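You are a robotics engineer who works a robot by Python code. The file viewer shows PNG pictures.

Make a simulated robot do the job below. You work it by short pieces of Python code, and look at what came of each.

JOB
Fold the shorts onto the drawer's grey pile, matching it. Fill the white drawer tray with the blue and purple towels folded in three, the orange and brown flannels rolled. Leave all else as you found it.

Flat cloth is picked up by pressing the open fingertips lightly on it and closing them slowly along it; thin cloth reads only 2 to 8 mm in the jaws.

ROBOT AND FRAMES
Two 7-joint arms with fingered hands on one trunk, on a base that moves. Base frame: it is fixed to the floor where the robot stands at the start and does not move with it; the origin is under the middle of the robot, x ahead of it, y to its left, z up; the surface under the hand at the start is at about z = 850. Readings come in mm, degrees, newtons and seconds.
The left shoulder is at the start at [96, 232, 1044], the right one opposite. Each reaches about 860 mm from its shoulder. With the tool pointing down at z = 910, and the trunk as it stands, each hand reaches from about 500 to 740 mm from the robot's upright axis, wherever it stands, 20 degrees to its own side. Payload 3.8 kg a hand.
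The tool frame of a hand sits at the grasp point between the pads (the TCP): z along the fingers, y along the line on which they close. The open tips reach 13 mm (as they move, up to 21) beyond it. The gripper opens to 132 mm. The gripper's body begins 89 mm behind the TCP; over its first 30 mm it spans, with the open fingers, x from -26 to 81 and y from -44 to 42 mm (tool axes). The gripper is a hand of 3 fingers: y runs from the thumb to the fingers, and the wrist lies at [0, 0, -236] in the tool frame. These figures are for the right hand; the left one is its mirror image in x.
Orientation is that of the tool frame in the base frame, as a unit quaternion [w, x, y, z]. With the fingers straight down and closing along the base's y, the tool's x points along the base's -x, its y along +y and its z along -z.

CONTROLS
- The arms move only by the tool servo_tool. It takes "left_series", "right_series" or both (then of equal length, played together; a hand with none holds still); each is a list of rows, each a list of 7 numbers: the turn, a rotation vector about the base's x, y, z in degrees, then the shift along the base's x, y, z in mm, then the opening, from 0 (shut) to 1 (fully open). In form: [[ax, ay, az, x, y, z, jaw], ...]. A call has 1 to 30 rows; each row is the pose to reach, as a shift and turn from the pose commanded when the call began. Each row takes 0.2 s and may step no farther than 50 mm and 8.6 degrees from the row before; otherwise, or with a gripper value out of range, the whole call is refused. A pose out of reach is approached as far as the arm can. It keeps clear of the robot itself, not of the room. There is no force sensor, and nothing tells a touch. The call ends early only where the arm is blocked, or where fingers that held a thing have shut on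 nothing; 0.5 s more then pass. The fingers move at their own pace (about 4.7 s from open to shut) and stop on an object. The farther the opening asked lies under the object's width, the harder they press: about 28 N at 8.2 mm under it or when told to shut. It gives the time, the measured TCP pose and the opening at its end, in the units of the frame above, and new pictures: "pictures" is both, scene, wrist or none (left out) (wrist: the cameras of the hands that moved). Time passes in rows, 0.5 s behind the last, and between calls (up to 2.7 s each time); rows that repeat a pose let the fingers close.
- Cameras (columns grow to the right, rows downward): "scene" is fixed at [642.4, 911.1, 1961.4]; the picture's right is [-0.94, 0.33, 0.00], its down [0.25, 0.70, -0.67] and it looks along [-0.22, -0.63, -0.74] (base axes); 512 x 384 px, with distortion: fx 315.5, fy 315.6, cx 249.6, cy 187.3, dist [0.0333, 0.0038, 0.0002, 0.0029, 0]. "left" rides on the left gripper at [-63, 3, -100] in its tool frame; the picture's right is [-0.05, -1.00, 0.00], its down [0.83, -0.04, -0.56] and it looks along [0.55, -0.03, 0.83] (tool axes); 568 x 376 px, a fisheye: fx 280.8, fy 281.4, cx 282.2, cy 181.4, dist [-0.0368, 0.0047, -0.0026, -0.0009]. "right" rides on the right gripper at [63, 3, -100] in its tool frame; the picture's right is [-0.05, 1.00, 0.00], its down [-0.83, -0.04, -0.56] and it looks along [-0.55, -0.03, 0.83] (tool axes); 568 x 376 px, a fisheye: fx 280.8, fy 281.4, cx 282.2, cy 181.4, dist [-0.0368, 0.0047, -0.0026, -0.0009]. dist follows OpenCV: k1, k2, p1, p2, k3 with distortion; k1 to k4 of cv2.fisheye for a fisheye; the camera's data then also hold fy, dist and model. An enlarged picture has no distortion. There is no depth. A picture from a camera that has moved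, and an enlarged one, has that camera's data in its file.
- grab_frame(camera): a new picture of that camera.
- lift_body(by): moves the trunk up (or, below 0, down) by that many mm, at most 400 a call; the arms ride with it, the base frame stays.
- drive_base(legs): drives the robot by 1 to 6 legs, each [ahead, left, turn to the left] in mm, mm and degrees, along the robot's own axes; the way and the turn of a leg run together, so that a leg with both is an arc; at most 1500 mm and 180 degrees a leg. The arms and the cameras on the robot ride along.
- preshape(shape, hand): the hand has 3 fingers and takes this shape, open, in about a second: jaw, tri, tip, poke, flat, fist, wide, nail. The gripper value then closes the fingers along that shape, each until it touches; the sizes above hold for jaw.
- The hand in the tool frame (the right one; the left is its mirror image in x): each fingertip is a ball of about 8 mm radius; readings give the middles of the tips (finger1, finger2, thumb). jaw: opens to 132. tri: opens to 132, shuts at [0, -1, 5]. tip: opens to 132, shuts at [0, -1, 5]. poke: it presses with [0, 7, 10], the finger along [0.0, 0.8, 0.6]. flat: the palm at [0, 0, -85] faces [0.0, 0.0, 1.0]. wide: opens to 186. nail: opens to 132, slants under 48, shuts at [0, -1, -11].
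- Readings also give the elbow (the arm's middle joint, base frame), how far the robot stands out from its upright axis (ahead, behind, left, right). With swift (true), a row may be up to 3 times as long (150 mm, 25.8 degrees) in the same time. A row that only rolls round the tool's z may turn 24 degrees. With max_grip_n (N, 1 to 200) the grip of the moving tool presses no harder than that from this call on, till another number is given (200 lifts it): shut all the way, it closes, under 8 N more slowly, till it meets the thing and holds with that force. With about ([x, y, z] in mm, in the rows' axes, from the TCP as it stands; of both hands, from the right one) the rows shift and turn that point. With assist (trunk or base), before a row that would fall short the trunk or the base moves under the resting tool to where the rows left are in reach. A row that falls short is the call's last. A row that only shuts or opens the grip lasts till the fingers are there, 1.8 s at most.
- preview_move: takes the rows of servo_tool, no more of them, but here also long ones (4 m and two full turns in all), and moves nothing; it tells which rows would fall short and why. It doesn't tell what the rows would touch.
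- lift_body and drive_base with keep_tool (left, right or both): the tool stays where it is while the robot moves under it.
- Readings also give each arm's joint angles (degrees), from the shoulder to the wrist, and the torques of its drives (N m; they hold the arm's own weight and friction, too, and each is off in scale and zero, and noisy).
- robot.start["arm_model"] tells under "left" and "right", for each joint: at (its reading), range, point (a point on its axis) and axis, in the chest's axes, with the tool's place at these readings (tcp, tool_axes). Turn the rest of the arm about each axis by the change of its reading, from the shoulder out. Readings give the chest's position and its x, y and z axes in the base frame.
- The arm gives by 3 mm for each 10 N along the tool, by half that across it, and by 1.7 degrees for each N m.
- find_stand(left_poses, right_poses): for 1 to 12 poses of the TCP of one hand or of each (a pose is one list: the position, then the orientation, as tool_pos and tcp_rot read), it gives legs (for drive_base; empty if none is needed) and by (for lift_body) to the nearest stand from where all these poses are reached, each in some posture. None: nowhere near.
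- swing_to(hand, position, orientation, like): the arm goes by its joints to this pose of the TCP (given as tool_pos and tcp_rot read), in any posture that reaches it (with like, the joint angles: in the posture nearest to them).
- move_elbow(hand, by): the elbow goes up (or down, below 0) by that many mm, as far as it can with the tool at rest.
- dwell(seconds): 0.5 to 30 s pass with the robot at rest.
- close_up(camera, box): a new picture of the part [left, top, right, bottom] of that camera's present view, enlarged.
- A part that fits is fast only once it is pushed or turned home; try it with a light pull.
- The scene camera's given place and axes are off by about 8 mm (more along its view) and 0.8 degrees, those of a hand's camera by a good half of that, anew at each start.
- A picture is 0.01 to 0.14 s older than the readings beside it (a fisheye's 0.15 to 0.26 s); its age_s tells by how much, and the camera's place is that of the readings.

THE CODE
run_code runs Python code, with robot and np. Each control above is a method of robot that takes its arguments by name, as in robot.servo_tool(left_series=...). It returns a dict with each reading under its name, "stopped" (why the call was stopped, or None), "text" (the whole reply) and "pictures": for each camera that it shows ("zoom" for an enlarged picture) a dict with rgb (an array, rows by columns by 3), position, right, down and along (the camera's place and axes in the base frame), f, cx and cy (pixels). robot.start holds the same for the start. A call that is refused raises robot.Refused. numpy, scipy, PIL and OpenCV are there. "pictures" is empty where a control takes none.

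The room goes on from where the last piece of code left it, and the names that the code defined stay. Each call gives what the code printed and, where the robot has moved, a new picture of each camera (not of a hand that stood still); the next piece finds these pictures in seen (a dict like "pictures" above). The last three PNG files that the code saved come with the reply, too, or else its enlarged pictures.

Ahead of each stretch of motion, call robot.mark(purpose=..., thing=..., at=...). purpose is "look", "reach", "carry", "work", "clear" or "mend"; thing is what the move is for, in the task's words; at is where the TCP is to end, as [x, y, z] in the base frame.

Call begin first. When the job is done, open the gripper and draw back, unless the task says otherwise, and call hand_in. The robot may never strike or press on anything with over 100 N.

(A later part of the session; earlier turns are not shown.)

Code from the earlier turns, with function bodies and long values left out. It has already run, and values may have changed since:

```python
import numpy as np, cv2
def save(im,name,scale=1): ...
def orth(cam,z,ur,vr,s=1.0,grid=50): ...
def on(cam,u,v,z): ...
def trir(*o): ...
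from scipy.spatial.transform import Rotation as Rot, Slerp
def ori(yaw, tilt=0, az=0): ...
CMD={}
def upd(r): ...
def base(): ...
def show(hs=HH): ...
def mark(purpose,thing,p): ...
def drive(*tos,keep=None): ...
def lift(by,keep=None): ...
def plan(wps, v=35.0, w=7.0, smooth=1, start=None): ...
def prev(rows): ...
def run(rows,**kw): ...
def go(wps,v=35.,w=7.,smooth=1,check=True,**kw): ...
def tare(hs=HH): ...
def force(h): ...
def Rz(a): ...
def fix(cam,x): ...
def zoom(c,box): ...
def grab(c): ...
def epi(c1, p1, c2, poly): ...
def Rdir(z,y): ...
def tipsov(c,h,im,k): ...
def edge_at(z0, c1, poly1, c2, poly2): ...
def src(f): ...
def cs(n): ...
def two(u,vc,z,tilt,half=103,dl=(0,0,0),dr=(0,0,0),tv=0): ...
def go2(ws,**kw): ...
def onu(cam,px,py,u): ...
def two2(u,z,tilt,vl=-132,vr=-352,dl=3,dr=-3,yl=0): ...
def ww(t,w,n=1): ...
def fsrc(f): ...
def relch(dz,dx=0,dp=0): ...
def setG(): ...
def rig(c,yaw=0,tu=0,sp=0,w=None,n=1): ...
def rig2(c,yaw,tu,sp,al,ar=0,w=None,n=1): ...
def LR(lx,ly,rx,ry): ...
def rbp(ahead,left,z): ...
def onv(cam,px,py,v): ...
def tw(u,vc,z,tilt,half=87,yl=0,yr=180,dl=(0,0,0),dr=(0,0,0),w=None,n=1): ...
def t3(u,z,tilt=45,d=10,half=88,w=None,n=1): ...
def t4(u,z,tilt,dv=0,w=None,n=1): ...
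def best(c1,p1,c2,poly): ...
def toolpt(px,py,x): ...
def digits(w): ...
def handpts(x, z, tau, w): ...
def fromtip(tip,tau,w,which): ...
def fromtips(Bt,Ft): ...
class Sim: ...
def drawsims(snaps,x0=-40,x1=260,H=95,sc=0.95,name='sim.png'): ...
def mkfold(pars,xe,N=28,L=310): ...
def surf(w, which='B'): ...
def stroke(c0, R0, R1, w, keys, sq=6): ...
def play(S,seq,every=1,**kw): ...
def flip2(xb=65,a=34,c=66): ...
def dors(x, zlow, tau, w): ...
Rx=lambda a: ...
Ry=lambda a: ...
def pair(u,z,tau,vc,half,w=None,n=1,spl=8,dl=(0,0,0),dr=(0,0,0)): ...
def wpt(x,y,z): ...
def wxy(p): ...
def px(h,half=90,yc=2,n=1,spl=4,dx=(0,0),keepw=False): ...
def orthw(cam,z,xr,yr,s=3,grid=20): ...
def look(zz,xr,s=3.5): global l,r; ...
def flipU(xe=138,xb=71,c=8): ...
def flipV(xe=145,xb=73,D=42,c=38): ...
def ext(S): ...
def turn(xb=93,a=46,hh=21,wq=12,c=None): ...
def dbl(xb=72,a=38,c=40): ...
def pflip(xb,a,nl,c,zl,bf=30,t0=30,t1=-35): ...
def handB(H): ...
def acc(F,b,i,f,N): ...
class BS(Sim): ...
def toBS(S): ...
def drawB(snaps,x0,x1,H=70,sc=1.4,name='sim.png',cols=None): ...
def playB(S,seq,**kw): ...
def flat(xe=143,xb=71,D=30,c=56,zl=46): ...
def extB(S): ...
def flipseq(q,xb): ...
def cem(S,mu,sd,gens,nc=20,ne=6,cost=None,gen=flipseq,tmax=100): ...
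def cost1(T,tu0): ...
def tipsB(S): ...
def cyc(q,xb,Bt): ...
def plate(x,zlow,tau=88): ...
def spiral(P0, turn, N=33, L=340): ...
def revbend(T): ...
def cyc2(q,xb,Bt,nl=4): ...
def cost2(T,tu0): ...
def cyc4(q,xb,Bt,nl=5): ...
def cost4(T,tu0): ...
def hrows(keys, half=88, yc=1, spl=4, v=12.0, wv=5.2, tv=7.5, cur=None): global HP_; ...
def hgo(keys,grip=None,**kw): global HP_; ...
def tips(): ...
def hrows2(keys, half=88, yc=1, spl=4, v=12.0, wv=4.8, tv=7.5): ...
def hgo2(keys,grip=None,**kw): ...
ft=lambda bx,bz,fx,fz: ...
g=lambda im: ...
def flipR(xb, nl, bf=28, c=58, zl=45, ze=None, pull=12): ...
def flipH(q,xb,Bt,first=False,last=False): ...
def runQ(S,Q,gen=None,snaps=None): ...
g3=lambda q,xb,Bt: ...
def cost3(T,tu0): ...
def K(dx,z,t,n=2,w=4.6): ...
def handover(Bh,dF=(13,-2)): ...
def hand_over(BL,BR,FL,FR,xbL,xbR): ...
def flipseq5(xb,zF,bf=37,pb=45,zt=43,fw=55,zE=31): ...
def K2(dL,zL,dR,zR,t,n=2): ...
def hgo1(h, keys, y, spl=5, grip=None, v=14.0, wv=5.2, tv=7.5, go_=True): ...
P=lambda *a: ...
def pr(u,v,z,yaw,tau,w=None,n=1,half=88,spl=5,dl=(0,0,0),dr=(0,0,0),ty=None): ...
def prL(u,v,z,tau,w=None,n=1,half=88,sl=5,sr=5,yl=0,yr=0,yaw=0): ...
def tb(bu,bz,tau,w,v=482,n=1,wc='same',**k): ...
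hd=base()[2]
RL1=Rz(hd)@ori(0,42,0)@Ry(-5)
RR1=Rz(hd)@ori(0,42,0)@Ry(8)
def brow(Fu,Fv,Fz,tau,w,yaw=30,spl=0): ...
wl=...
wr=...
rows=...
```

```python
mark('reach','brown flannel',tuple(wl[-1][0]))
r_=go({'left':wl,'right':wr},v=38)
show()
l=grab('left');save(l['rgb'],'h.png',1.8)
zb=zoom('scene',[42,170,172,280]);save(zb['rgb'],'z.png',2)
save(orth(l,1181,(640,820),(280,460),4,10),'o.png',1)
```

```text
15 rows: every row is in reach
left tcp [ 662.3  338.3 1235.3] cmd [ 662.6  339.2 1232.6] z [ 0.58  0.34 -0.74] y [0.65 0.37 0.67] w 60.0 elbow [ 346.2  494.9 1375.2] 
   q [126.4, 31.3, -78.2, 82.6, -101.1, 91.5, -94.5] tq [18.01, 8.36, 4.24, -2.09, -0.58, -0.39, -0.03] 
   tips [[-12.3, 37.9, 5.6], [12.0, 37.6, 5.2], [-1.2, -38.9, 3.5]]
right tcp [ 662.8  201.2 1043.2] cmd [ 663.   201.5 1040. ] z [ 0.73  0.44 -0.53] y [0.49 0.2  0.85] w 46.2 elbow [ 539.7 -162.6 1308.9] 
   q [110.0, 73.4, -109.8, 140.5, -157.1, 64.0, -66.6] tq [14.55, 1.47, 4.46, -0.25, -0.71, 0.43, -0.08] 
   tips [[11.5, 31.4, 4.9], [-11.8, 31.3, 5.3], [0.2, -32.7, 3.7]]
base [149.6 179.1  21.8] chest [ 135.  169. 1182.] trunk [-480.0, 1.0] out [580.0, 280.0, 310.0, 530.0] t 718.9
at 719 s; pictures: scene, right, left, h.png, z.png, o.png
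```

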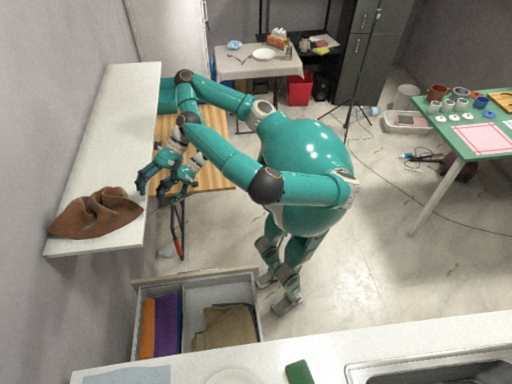

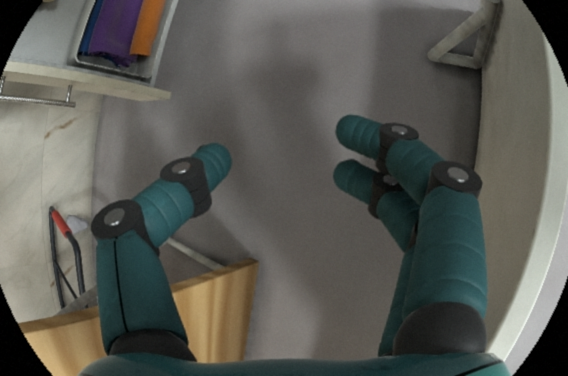

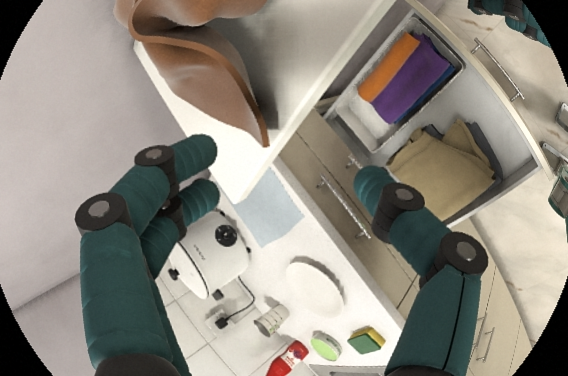

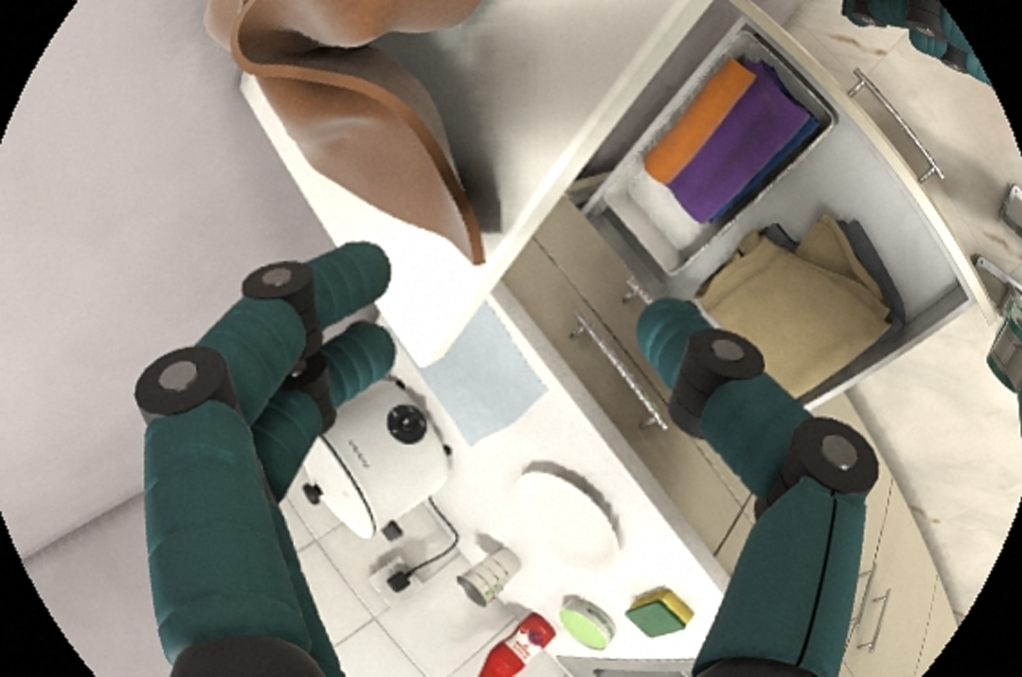

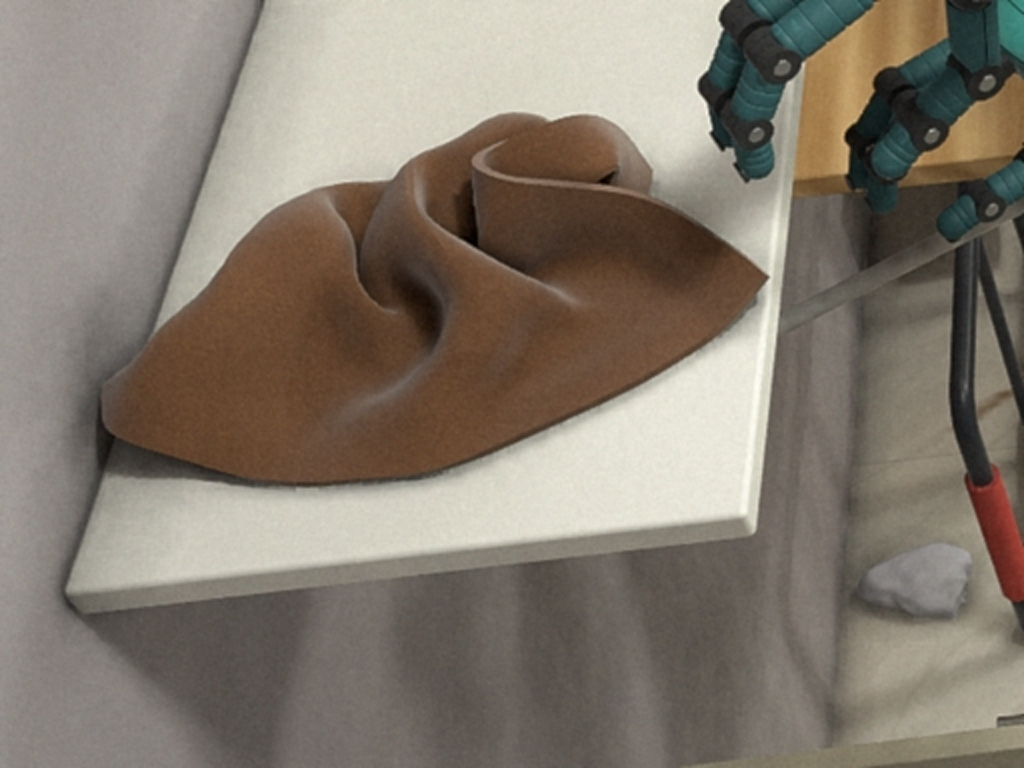

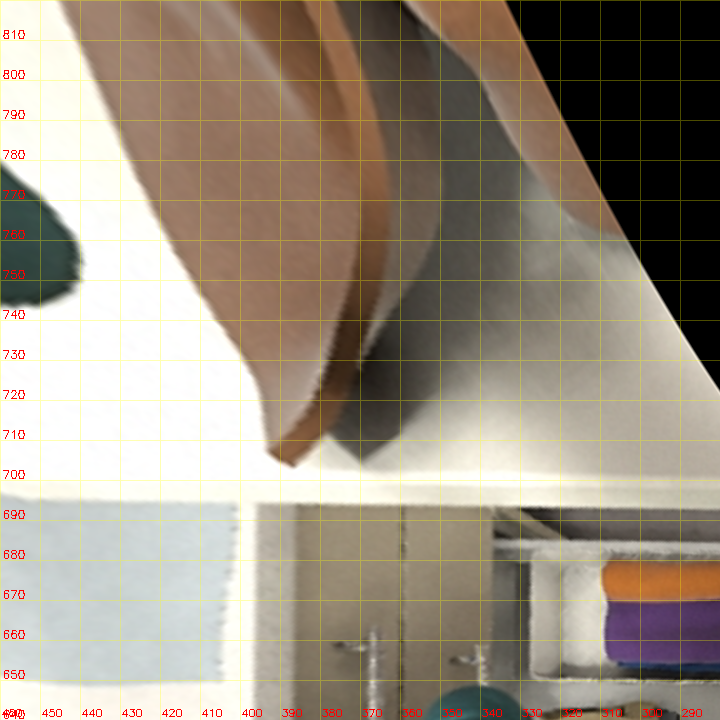

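```python
print(fsrc(best))
A=trir((l,480/1.8,263/1.8),(zb,768/2,277/2));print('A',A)
polyS=[(768/2,277/2),(745/2,257/2),(715/2,233/2),(685/2,212/2),(655/2,199/2),(610/2,188/2),(550/2,184/2),(500/2,176/2),(478/2,163/2)]
for p in [(472,225),(455,185),(435,148),(408,112),(370,88),(320,77),(265,72),(240,55)]:
    print(p,best(l,(p[0]/1.8,p[1]/1.8),zb,polyS))
polyL=[(768/2,279/2),(745/2,310/2),(710/2,342/2),(640/2,385/2),(560/2,422/2),(480/2,456/2),(420/2,477/2),(300/2,484/2)]
for p in [(452,240),(420,225),(370,202),(315,170)]:
    print('L',p,best(l,(p[0]/1.8,p[1]/1.8),zb,polyL))
```

```text
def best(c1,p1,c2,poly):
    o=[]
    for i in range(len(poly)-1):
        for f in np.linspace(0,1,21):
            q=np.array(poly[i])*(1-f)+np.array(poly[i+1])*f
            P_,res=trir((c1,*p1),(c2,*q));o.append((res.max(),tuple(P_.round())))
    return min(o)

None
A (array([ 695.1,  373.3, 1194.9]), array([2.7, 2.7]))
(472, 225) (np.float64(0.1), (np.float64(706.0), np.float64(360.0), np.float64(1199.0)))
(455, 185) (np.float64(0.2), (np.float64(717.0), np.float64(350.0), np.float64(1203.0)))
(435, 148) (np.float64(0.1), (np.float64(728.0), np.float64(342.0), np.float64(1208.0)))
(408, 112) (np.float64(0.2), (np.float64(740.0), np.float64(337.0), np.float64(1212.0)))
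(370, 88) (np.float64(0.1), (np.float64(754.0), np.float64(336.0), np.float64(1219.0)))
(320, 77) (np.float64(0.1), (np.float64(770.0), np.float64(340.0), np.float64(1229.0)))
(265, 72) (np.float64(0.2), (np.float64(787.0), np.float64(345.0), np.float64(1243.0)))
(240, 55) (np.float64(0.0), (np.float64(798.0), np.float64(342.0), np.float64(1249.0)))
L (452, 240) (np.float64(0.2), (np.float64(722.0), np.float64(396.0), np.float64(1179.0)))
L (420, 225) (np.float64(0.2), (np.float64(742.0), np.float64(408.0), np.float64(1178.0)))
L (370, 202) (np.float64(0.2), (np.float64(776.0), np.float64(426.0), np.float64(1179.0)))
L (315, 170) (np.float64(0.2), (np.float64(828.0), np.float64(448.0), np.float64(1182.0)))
at 719 s; pictures: none, as the robot has not moved
```

```python
def bth(Bu,Bv,Bz,tau,w,yaw=40,spl=0,n=1):
    R=Rz(yaw)@ori(0,tau,0)@Ry(-spl);return np.array([Bu,Bv,Bz])-R@np.array([0,-8.5-w/2,4.2]),R,w,n
mark('reach','brown flannel',tuple(bth(722,358,1190.5,37,36)[0]))
tare()
r_=go({'left':[bth(684,328,1194,38,44,yaw=37,n=3),bth(722,358,1190.5,37,36,n=4)]},v=16)
show(['left']);print(force('left'))
l=grab('left');save(zoom('left',[170,30,420,260])['rgb'],'h.png',1.6)
zb=zoom('scene',[112,185,162,230]);save(zb['rgb'],'z.png',2)
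```

```text
7 rows: every row is in reach
left tcp [ 736.2  369.4 1213. ] cmd [ 736.3  370.  1209.8] z [ 0.46  0.4  -0.79] y [0.61 0.51 0.61] w 36.0 elbow [ 378.6  431.8 1340.9] 
   q [124.2, 17.6, -81.5, 49.3, -100.7, 89.9, -105.6] tq [19.78, 9.24, 3.23, -1.42, -0.34, -0.43, -0.05] 
   tips [[-12.1, 25.4, 5.3], [12.2, 25.9, 4.8], [-0.4, -26.6, 4.7]]
base [149.5 179.2  21.8] chest [ 135.  169. 1182.] trunk [-480.0, 1.0] out [660.0, 280.0, 310.0, 530.0] t 720.9
[ 2.6 -0.4 -2.2]
at 721 s; pictures: scene, left, h.png, z.png
```

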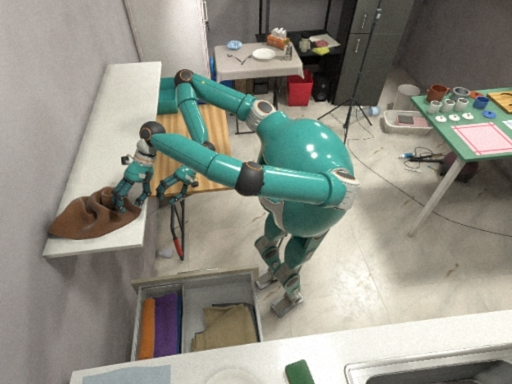

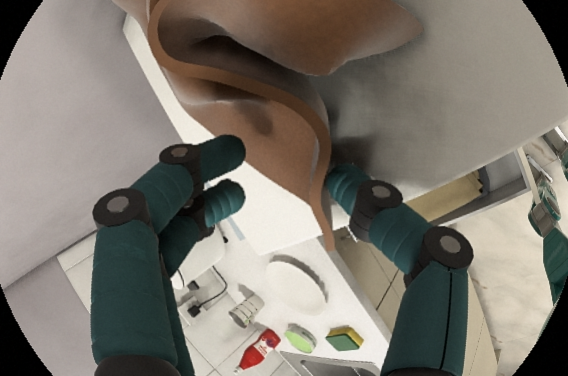

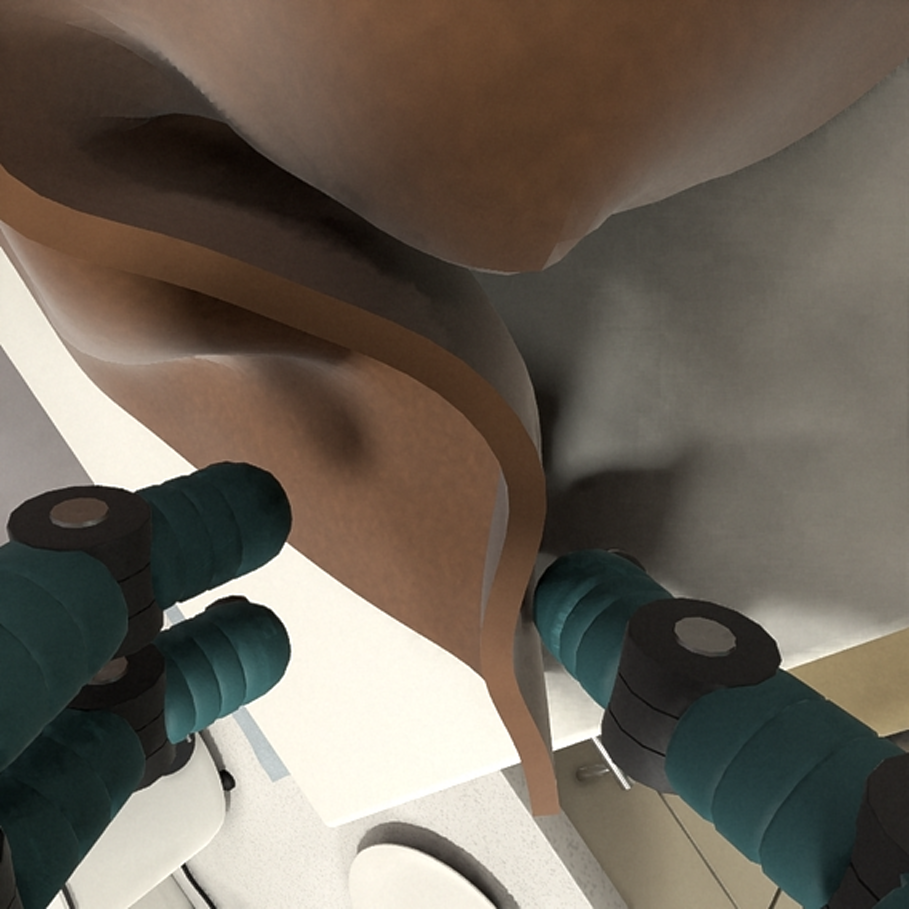

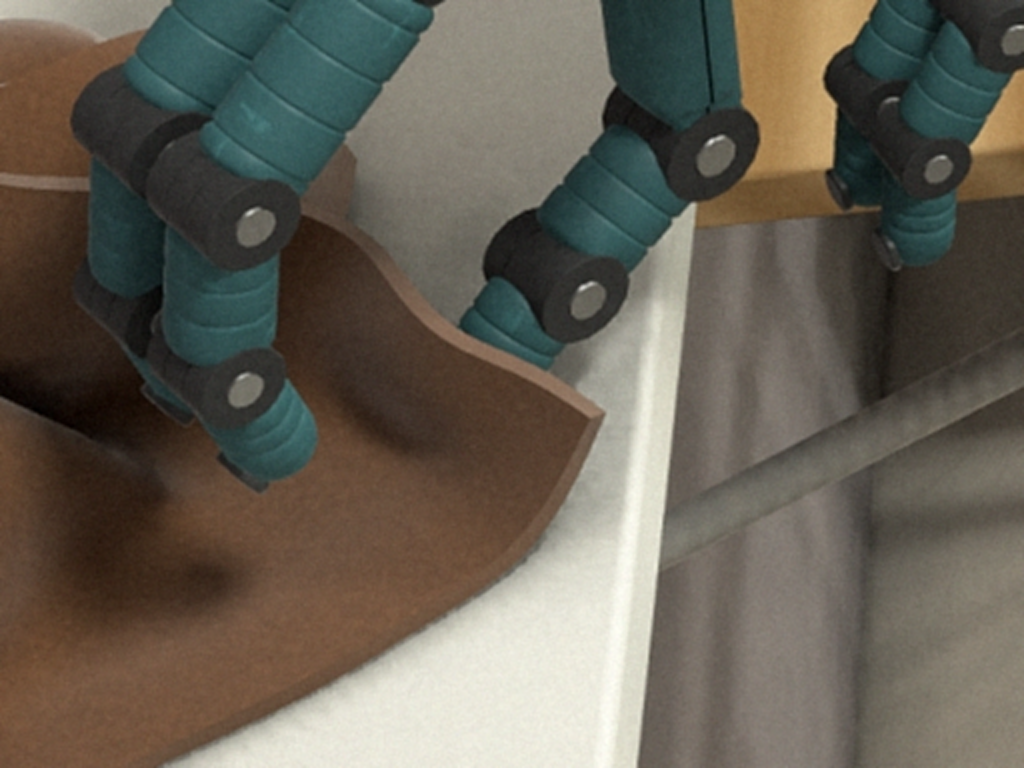

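```python
mark('reach','brown flannel',tuple(bth(724,360,1188,37,4)[0]))
rows={'left':[]}
for w,f in [(31,.5),(26,1),(21,1),(16,1),(11,1),(6,1),(4,1),(4,1),(4,1)]:
    p,R,_,_=bth(722+2*f,358+2*f,1190.5-2.7*f,37,w);rows['left'].append([p,R,w if w>12 else 0])
r_=run(rows,max_grip_n=28)
show(['left']);print(force('left'))
save(zoom('left',[170,30,420,260])['rgb'],'h.png',1.6)
zb=zoom('scene',[112,185,162,230]);save(zb['rgb'],'z.png',2)
```

```text
left tcp [ 728.9  363.  1200.6] cmd [ 728.5  363.8 1197.5] z [ 0.46  0.4  -0.79] y [0.61 0.51 0.61] w 0.0 elbow [ 378.9  439.9 1339.2] 
   q [123.5, 18.8, -81.8, 54.3, -101.0, 90.0, -101.9] tq [20.02, 8.48, 3.73, -1.46, -0.37, -0.33, -0.06] 
   tips [[-12.6, 5.9, 7.6], [12.0, 6.1, 7.8], [-0.7, -9.5, 6.2]]
base [149.5 179.2  21.8] chest [ 135.  169. 1182.] trunk [-480.0, 1.0] out [630.0, 280.0, 310.0, 530.0] t 723.3
[ 2.9  0.6 -2.4]
at 723 s; pictures: scene, left, h.png, z.png
```

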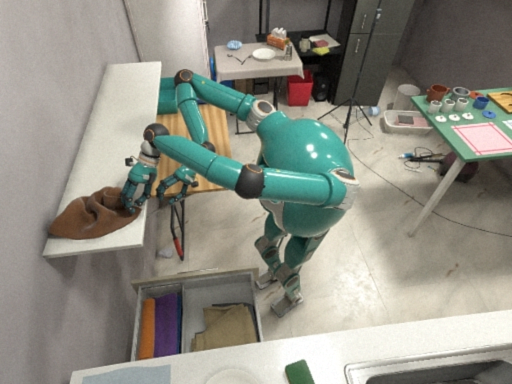

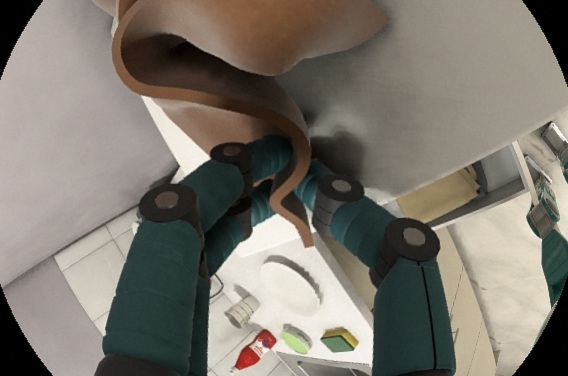

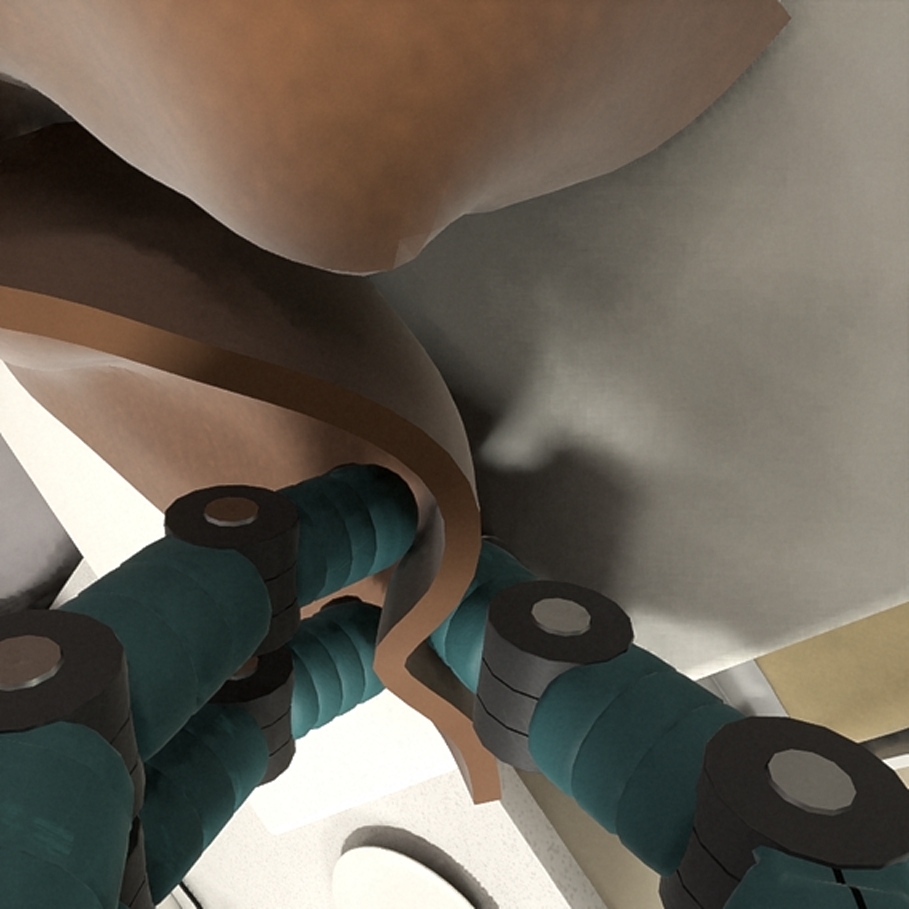

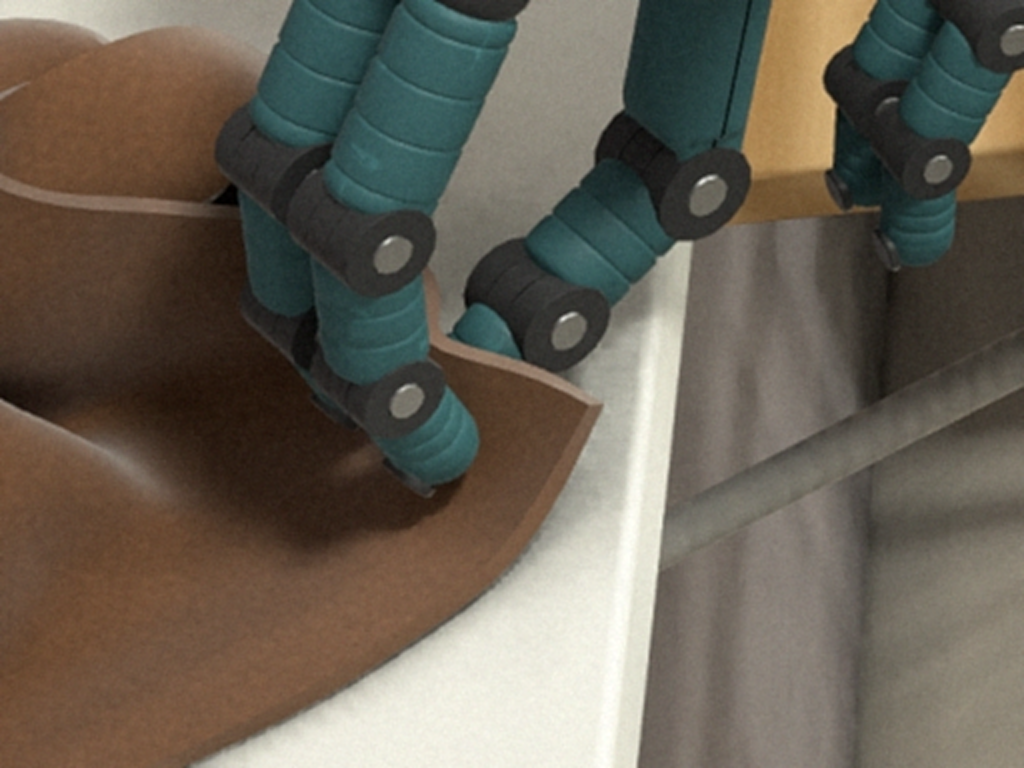

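```python
l=grab('left');print(on(l,388,15,1181))
mark('carry','brown flannel',(610,350,1325))
wl=[((718,358,1235),Rz(40)@ori(0,41,0),None,2),((675,350,1295),Rz(32)@ori(0,48,0),None),((615,350,1325),Rz(20)@ori(0,54,0),None)]
wr=[(rbp(482,-178,1042),CMD['right'][1],46),(rbp(476,-200,1050),Rz(hd+10)@ori(0,62,0)@Ry(10),46),(rbp(470,-220,1060),Rz(hd+20)@ori(0,66,0)@Ry(12),46)]
r_=go({'left':wl,'right':wr},v=26)
show()
save(zoom('scene',[50,130,230,290])['rgb'],'z.png',2)
```

```text
[ 757.1  290.  1181. ]
8 rows: every row is in reach
left tcp [ 615.4  349.2 1326.8] cmd [ 615.  350. 1325.] z [ 0.76  0.28 -0.58] y [0.55 0.2  0.81] w 0.0 elbow [ 288.8  539.  1418. ] 
   q [132.8, 44.2, -75.1, 98.7, -103.5, 89.2, -97.5] tq [15.6, 5.29, 4.96, -3.14, -0.61, -0.29, -0.11] 
   tips [[-12.0, 5.0, 6.3], [11.9, 5.4, 6.4], [0.5, -6.7, 5.1]]
right tcp [ 667.3  148.3 1062.8] cmd [ 667.6  149.5 1060. ] z [ 0.53  0.75 -0.4 ] y [0.3  0.27 0.91] w 46.2 elbow [ 446.4 -295.4 1253.9] 
   q [65.4, 99.5, -70.0, 137.0, -164.1, 20.7, -94.1] tq [10.31, 4.96, 5.1, 0.66, -0.36, -0.15, 0.04] 
   tips [[11.5, 31.4, 4.9], [-11.8, 31.3, 5.3], [0.2, -32.7, 3.7]]
base [149.4 179.2  21.8] chest [ 135.  168. 1183.] trunk [-480.0, 1.0] out [510.0, 280.0, 340.0, 620.0] t 725.7
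at 726 s; pictures: scene, right, left, z.png
```

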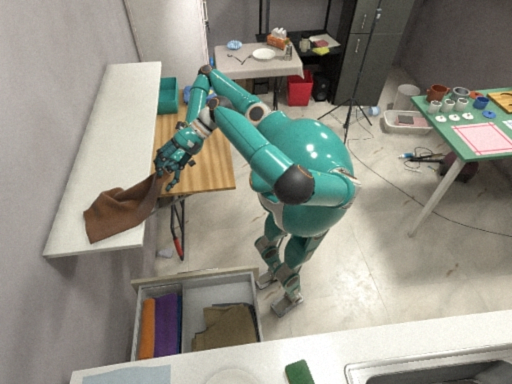

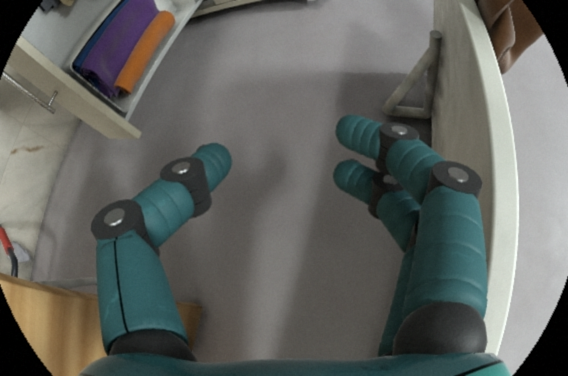

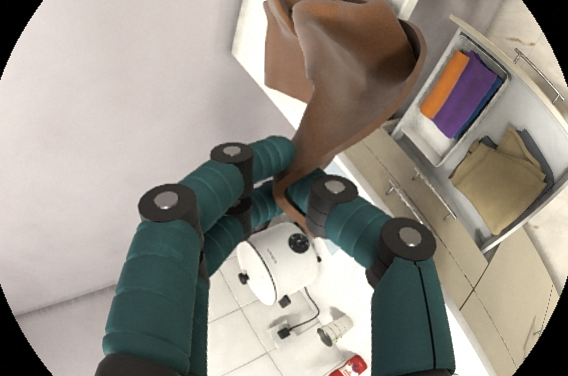

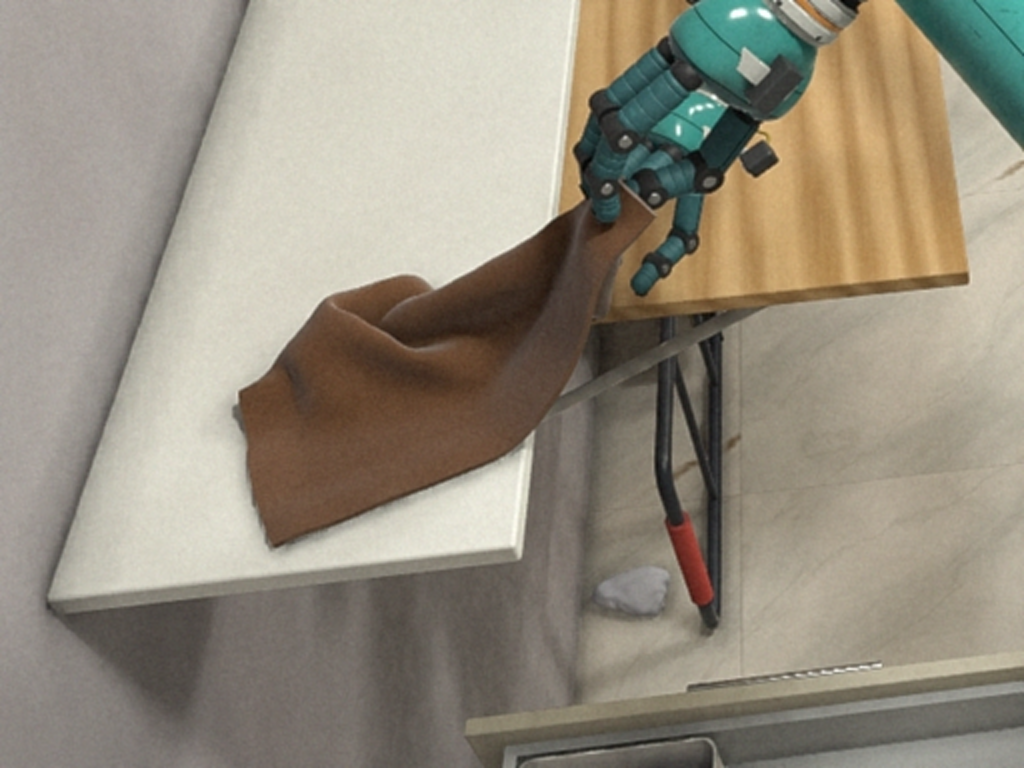

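```python
save(zoom('left',[240,0,460,200])['rgb'],'h.png',1.6)
save(zoom('right',[440,0,568,110])['rgb'],'r.png',1.4)
sc=grab('scene');save(zoom('scene',[170,20,330,140])['rgb'],'z.png',2)
```

```text
at 726 s; pictures: h.png, r.png, z.png
```

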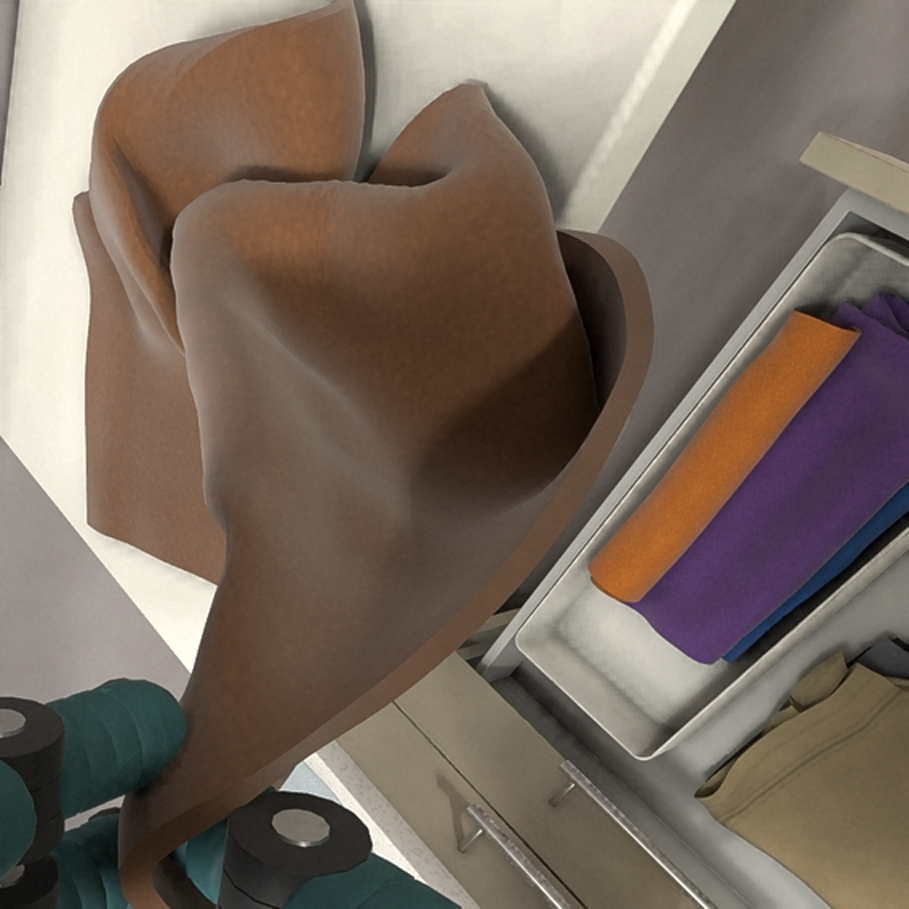

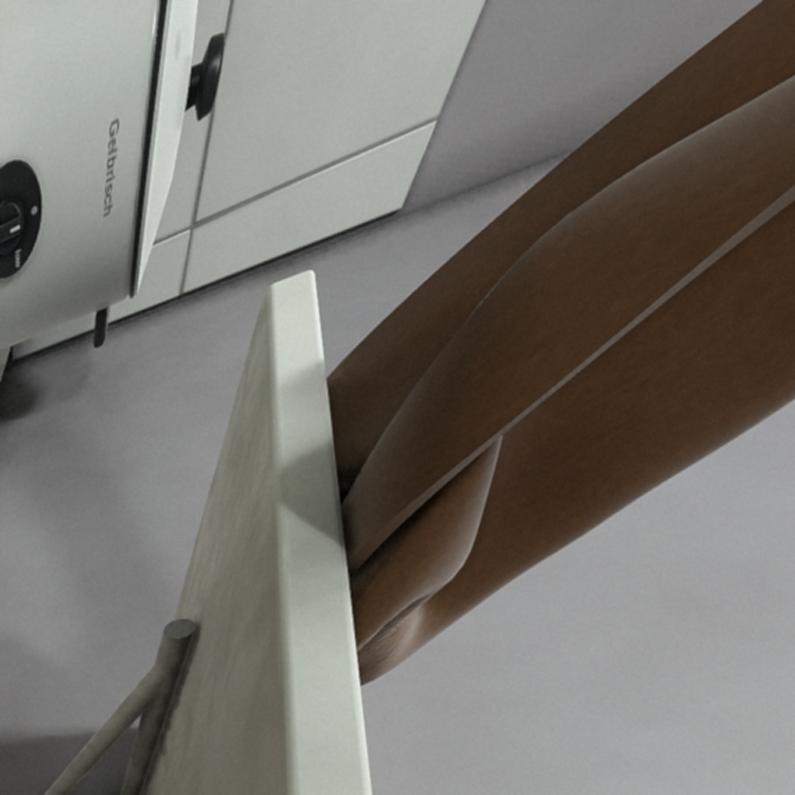

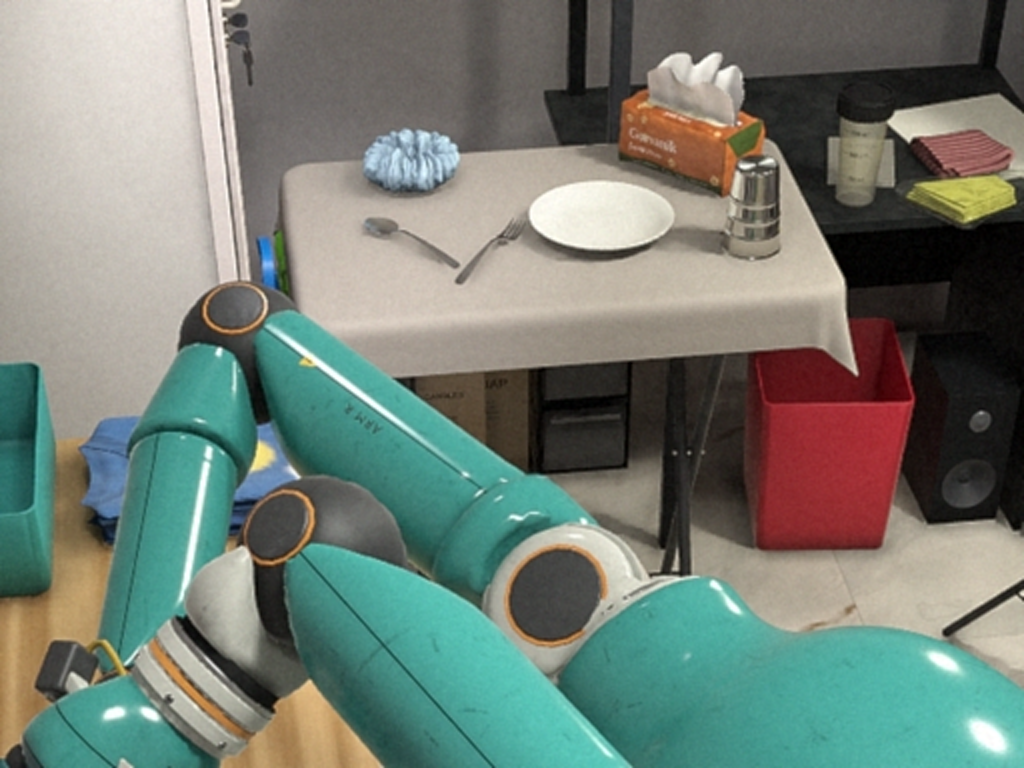

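```python
zz=zoom('scene',[170,20,330,140]);print(on(zz,30,220,850),on(zz,110,140,1250))
mark('carry','brown flannel',(512,-305,1325))
r_=drive((15,-290,0))
show()
upd(robot.dwell(seconds=0.5))
save(zoom('scene',[110,60,260,190])['rgb'],'z.png',2)
l=grab('left');r=grab('right');save(np.hstack([l['rgb'],r['rgb']]),'h.png',1.5)
```

```text
[ 643.  -892.3  850. ] [ 464.4 -405.1 1250. ]
left tcp [ 511.3 -300.2 1327.4] cmd [ 511.3 -300.2 1327.4] z [ 0.81 -0.02 -0.59] y [ 0.59 -0.02  0.81] w 0.0 elbow [ 277.7   -5.4 1418. ] 
   q [132.9, 44.1, -75.0, 98.5, -103.3, 89.3, -97.7] tq [15.78, 5.88, 4.32, -2.41, -0.75, -0.42, -0.06] 
   tips [[-12.2, 4.7, 6.1], [11.9, 5.4, 6.4], [0.5, -6.7, 5.1]]
right tcp [ 486.4 -506.7 1063.1] cmd [ 486.4 -506.7 1063.1] z [ 0.77  0.5  -0.4 ] y [0.38 0.14 0.91] w 46.2 elbow [ 118.9 -839.5 1254.1] 
   q [65.5, 99.4, -70.0, 136.9, -164.1, 20.7, -94.1] tq [10.55, 4.73, 4.72, 0.26, -0.19, -0.16, -0.1] 
   tips [[11.5, 31.4, 4.9], [-11.8, 31.3, 5.3], [0.2, -32.7, 3.7]]
base [  12.8 -295.7    0.3] chest [  -2. -292. 1183.] trunk [-481.0, 1.0] out [510.0, 280.0, 340.0, 620.0] t 730.5
at 732 s; pictures: scene, right, left, z.png, h.png
```

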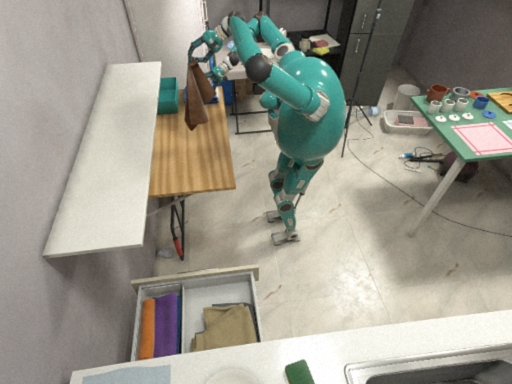

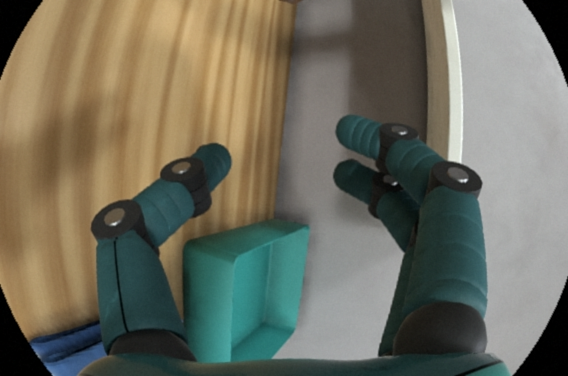

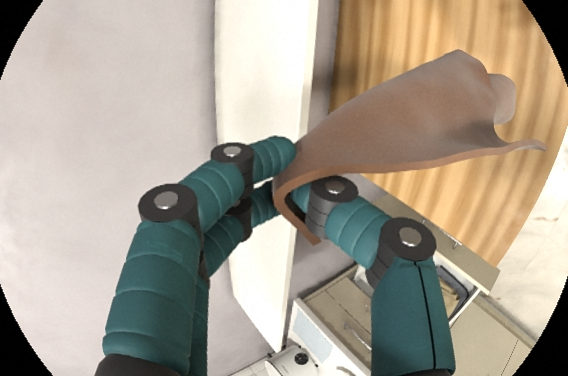

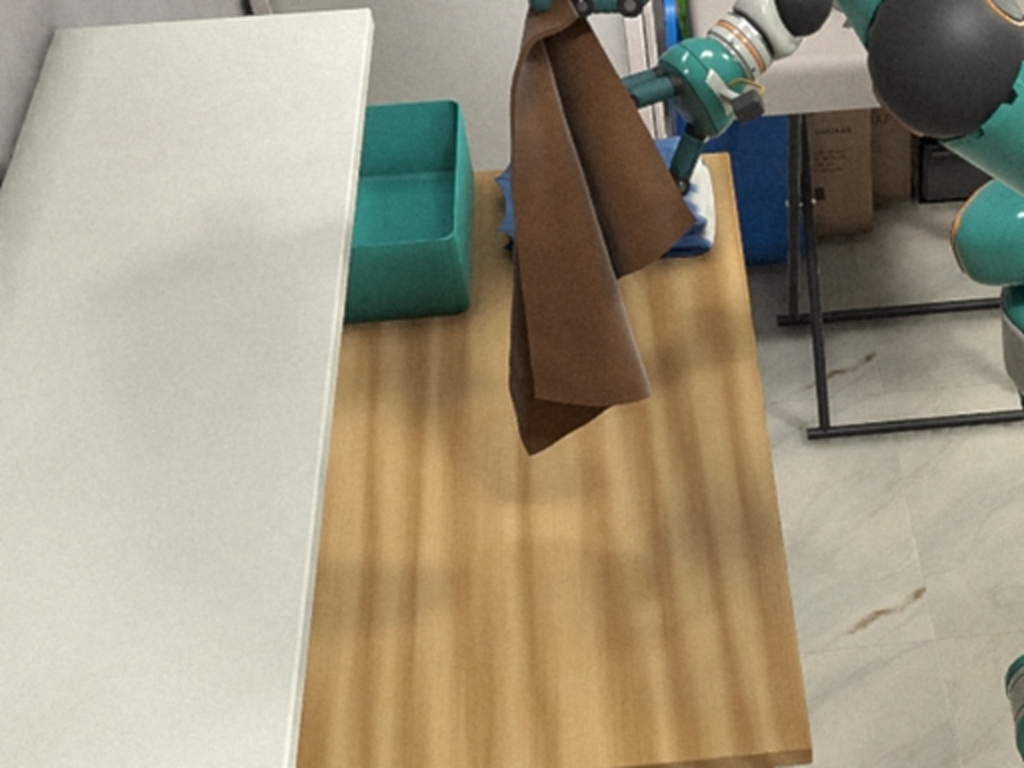

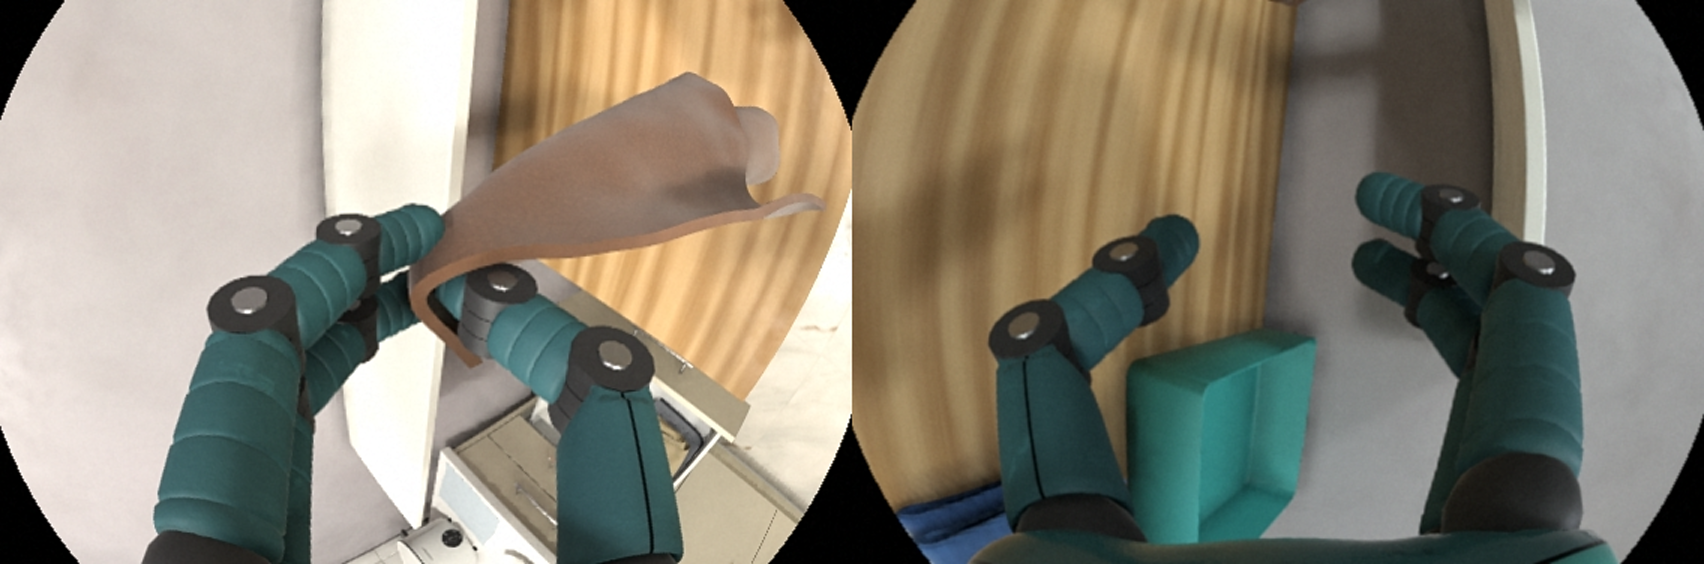

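```python
zs=zoom('scene',[170,55,230,135]);save(zs['rgb'],'z.png',2)
zl=zoom('left',[420,30,568,180]);save(zl['rgb'],'h.png',1.5)
z0=zoom('scene',[110,60,260,190])
D=trir((l,822/1.5,205/1.5),(z0,694/2,221/2));print('D',D)
polyS=[(694/2,221/2),(660/2,157/2),(625/2,88/2),(595/2,35/2),(575/2,5/2)]
for p in [(790,210),(750,214),(700,226),(640,240),(560,250)]: print(p,best(l,(p[0]/1.5,p[1]/1.5),z0,polyS))
```

```text
D (array([ 422.1, -330.1, 1119. ]), array([5., 5.]))
(790, 210) (np.float64(0.1), (np.float64(436.0), np.float64(-323.0), np.float64(1147.0)))
(750, 214) (np.float64(0.2), (np.float64(453.0), np.float64(-321.0), np.float64(1195.0)))
(700, 226) (np.float64(0.2), (np.float64(466.0), np.float64(-317.0), np.float64(1233.0)))
(640, 240) (np.float64(0.2), (np.float64(478.0), np.float64(-314.0), np.float64(1265.0)))
(560, 250) (np.float64(0.1), (np.float64(490.0), np.float64(-312.0), np.float64(1294.0)))
at 735 s; pictures: z.png, h.png
```

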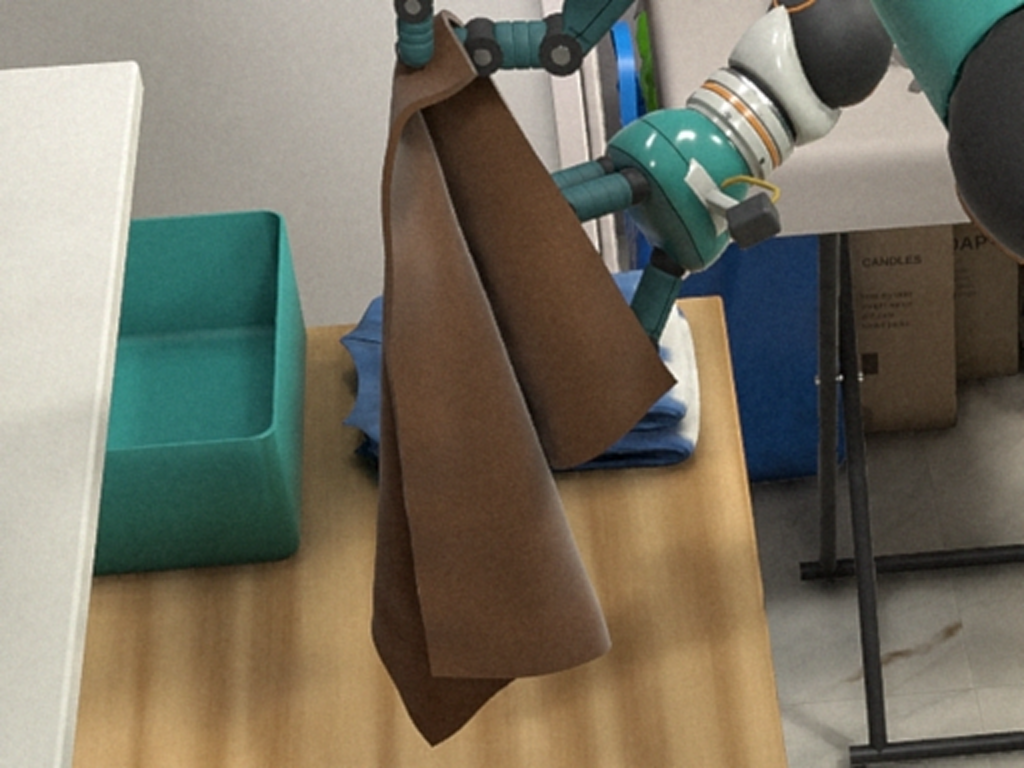

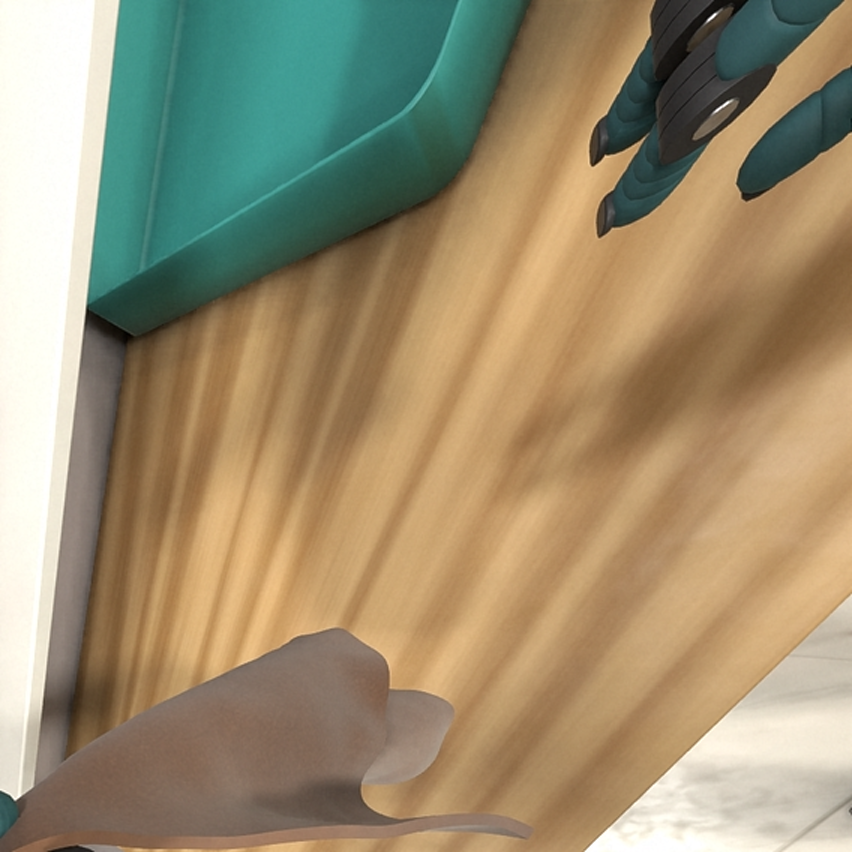

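```python
Rg=Rdir((0.62,0.67,-0.40),(0.75,-0.65,-0.13))
def mid(Ra,Rb,f): return Rot.from_rotvec(Rot.from_matrix(Rb@Ra.T).as_rotvec()*f).as_matrix()@Ra
wl=[((570,-250,1315),Rz(7)@ori(0,54,0),None),((620,-205,1300),Rz(15)@ori(0,54,0),None)]
wr=[((490,-410,1100),mid(CMD['right'][1],Rg,.5),46),((515,-292,1141),Rg,44)]
rows=plan({'left':wl,'right':wr},22,7.5,1);prev(rows)
rows2=plan({'left':wl+[wl[-1]],'right':wr+[((557,-246,1114),Rg,30)]},22,7.5,1);prev(rows2)
```

```text
12 rows: every row is in reach
16 rows: every row is in reach
at 738 s; pictures: scene
```

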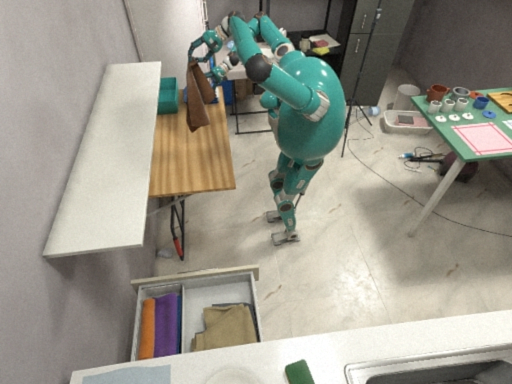

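```python
mark('reach','brown flannel',(515,-292,1141))
r_=run(rows)
show()
r=grab('right');l=grab('left');save(np.hstack([l['rgb'],r['rgb']]),'h.png',1.5)
zs=zoom('scene',[140,65,230,155]);save(zs['rgb'],'z.png',2)
```

```text
left tcp [ 619.5 -205.5 1300.2] cmd [ 620. -205. 1300.] z [ 0.79  0.21 -0.58] y [0.56 0.15 0.81] w 0.0 elbow [ 298.     6.3 1387.1] 
   q [126.7, 44.9, -82.5, 84.5, -110.9, 87.8, -100.0] tq [18.34, 5.12, 4.53, -2.03, -0.79, -0.48, -0.06] 
   tips [[-12.2, 4.7, 6.1], [11.9, 5.4, 6.4], [0.5, -6.7, 5.1]]
right tcp [ 514.7 -292.4 1141.2] cmd [ 515. -292. 1141.] z [ 0.62  0.67 -0.4 ] y [ 0.7  -0.71 -0.1 ] w 44.0 elbow [ 292.3 -733.4 1177.2] 
   q [75.9, 59.5, -51.7, 125.0, -129.8, 48.5, -36.6] tq [16.5, 2.99, 5.44, 0.26, -0.63, -0.79, -0.02] 
   tips [[12.4, 29.5, 4.6], [-11.9, 30.0, 4.8], [-0.1, -30.4, 4.3]]
base [  12.7 -296.     0.3] chest [  -2. -293. 1183.] trunk [-481.0, 1.0] out [630.0, 280.0, 360.0, 510.0] t 741.0
at 742 s; pictures: scene, right, left, h.png, z.png
```

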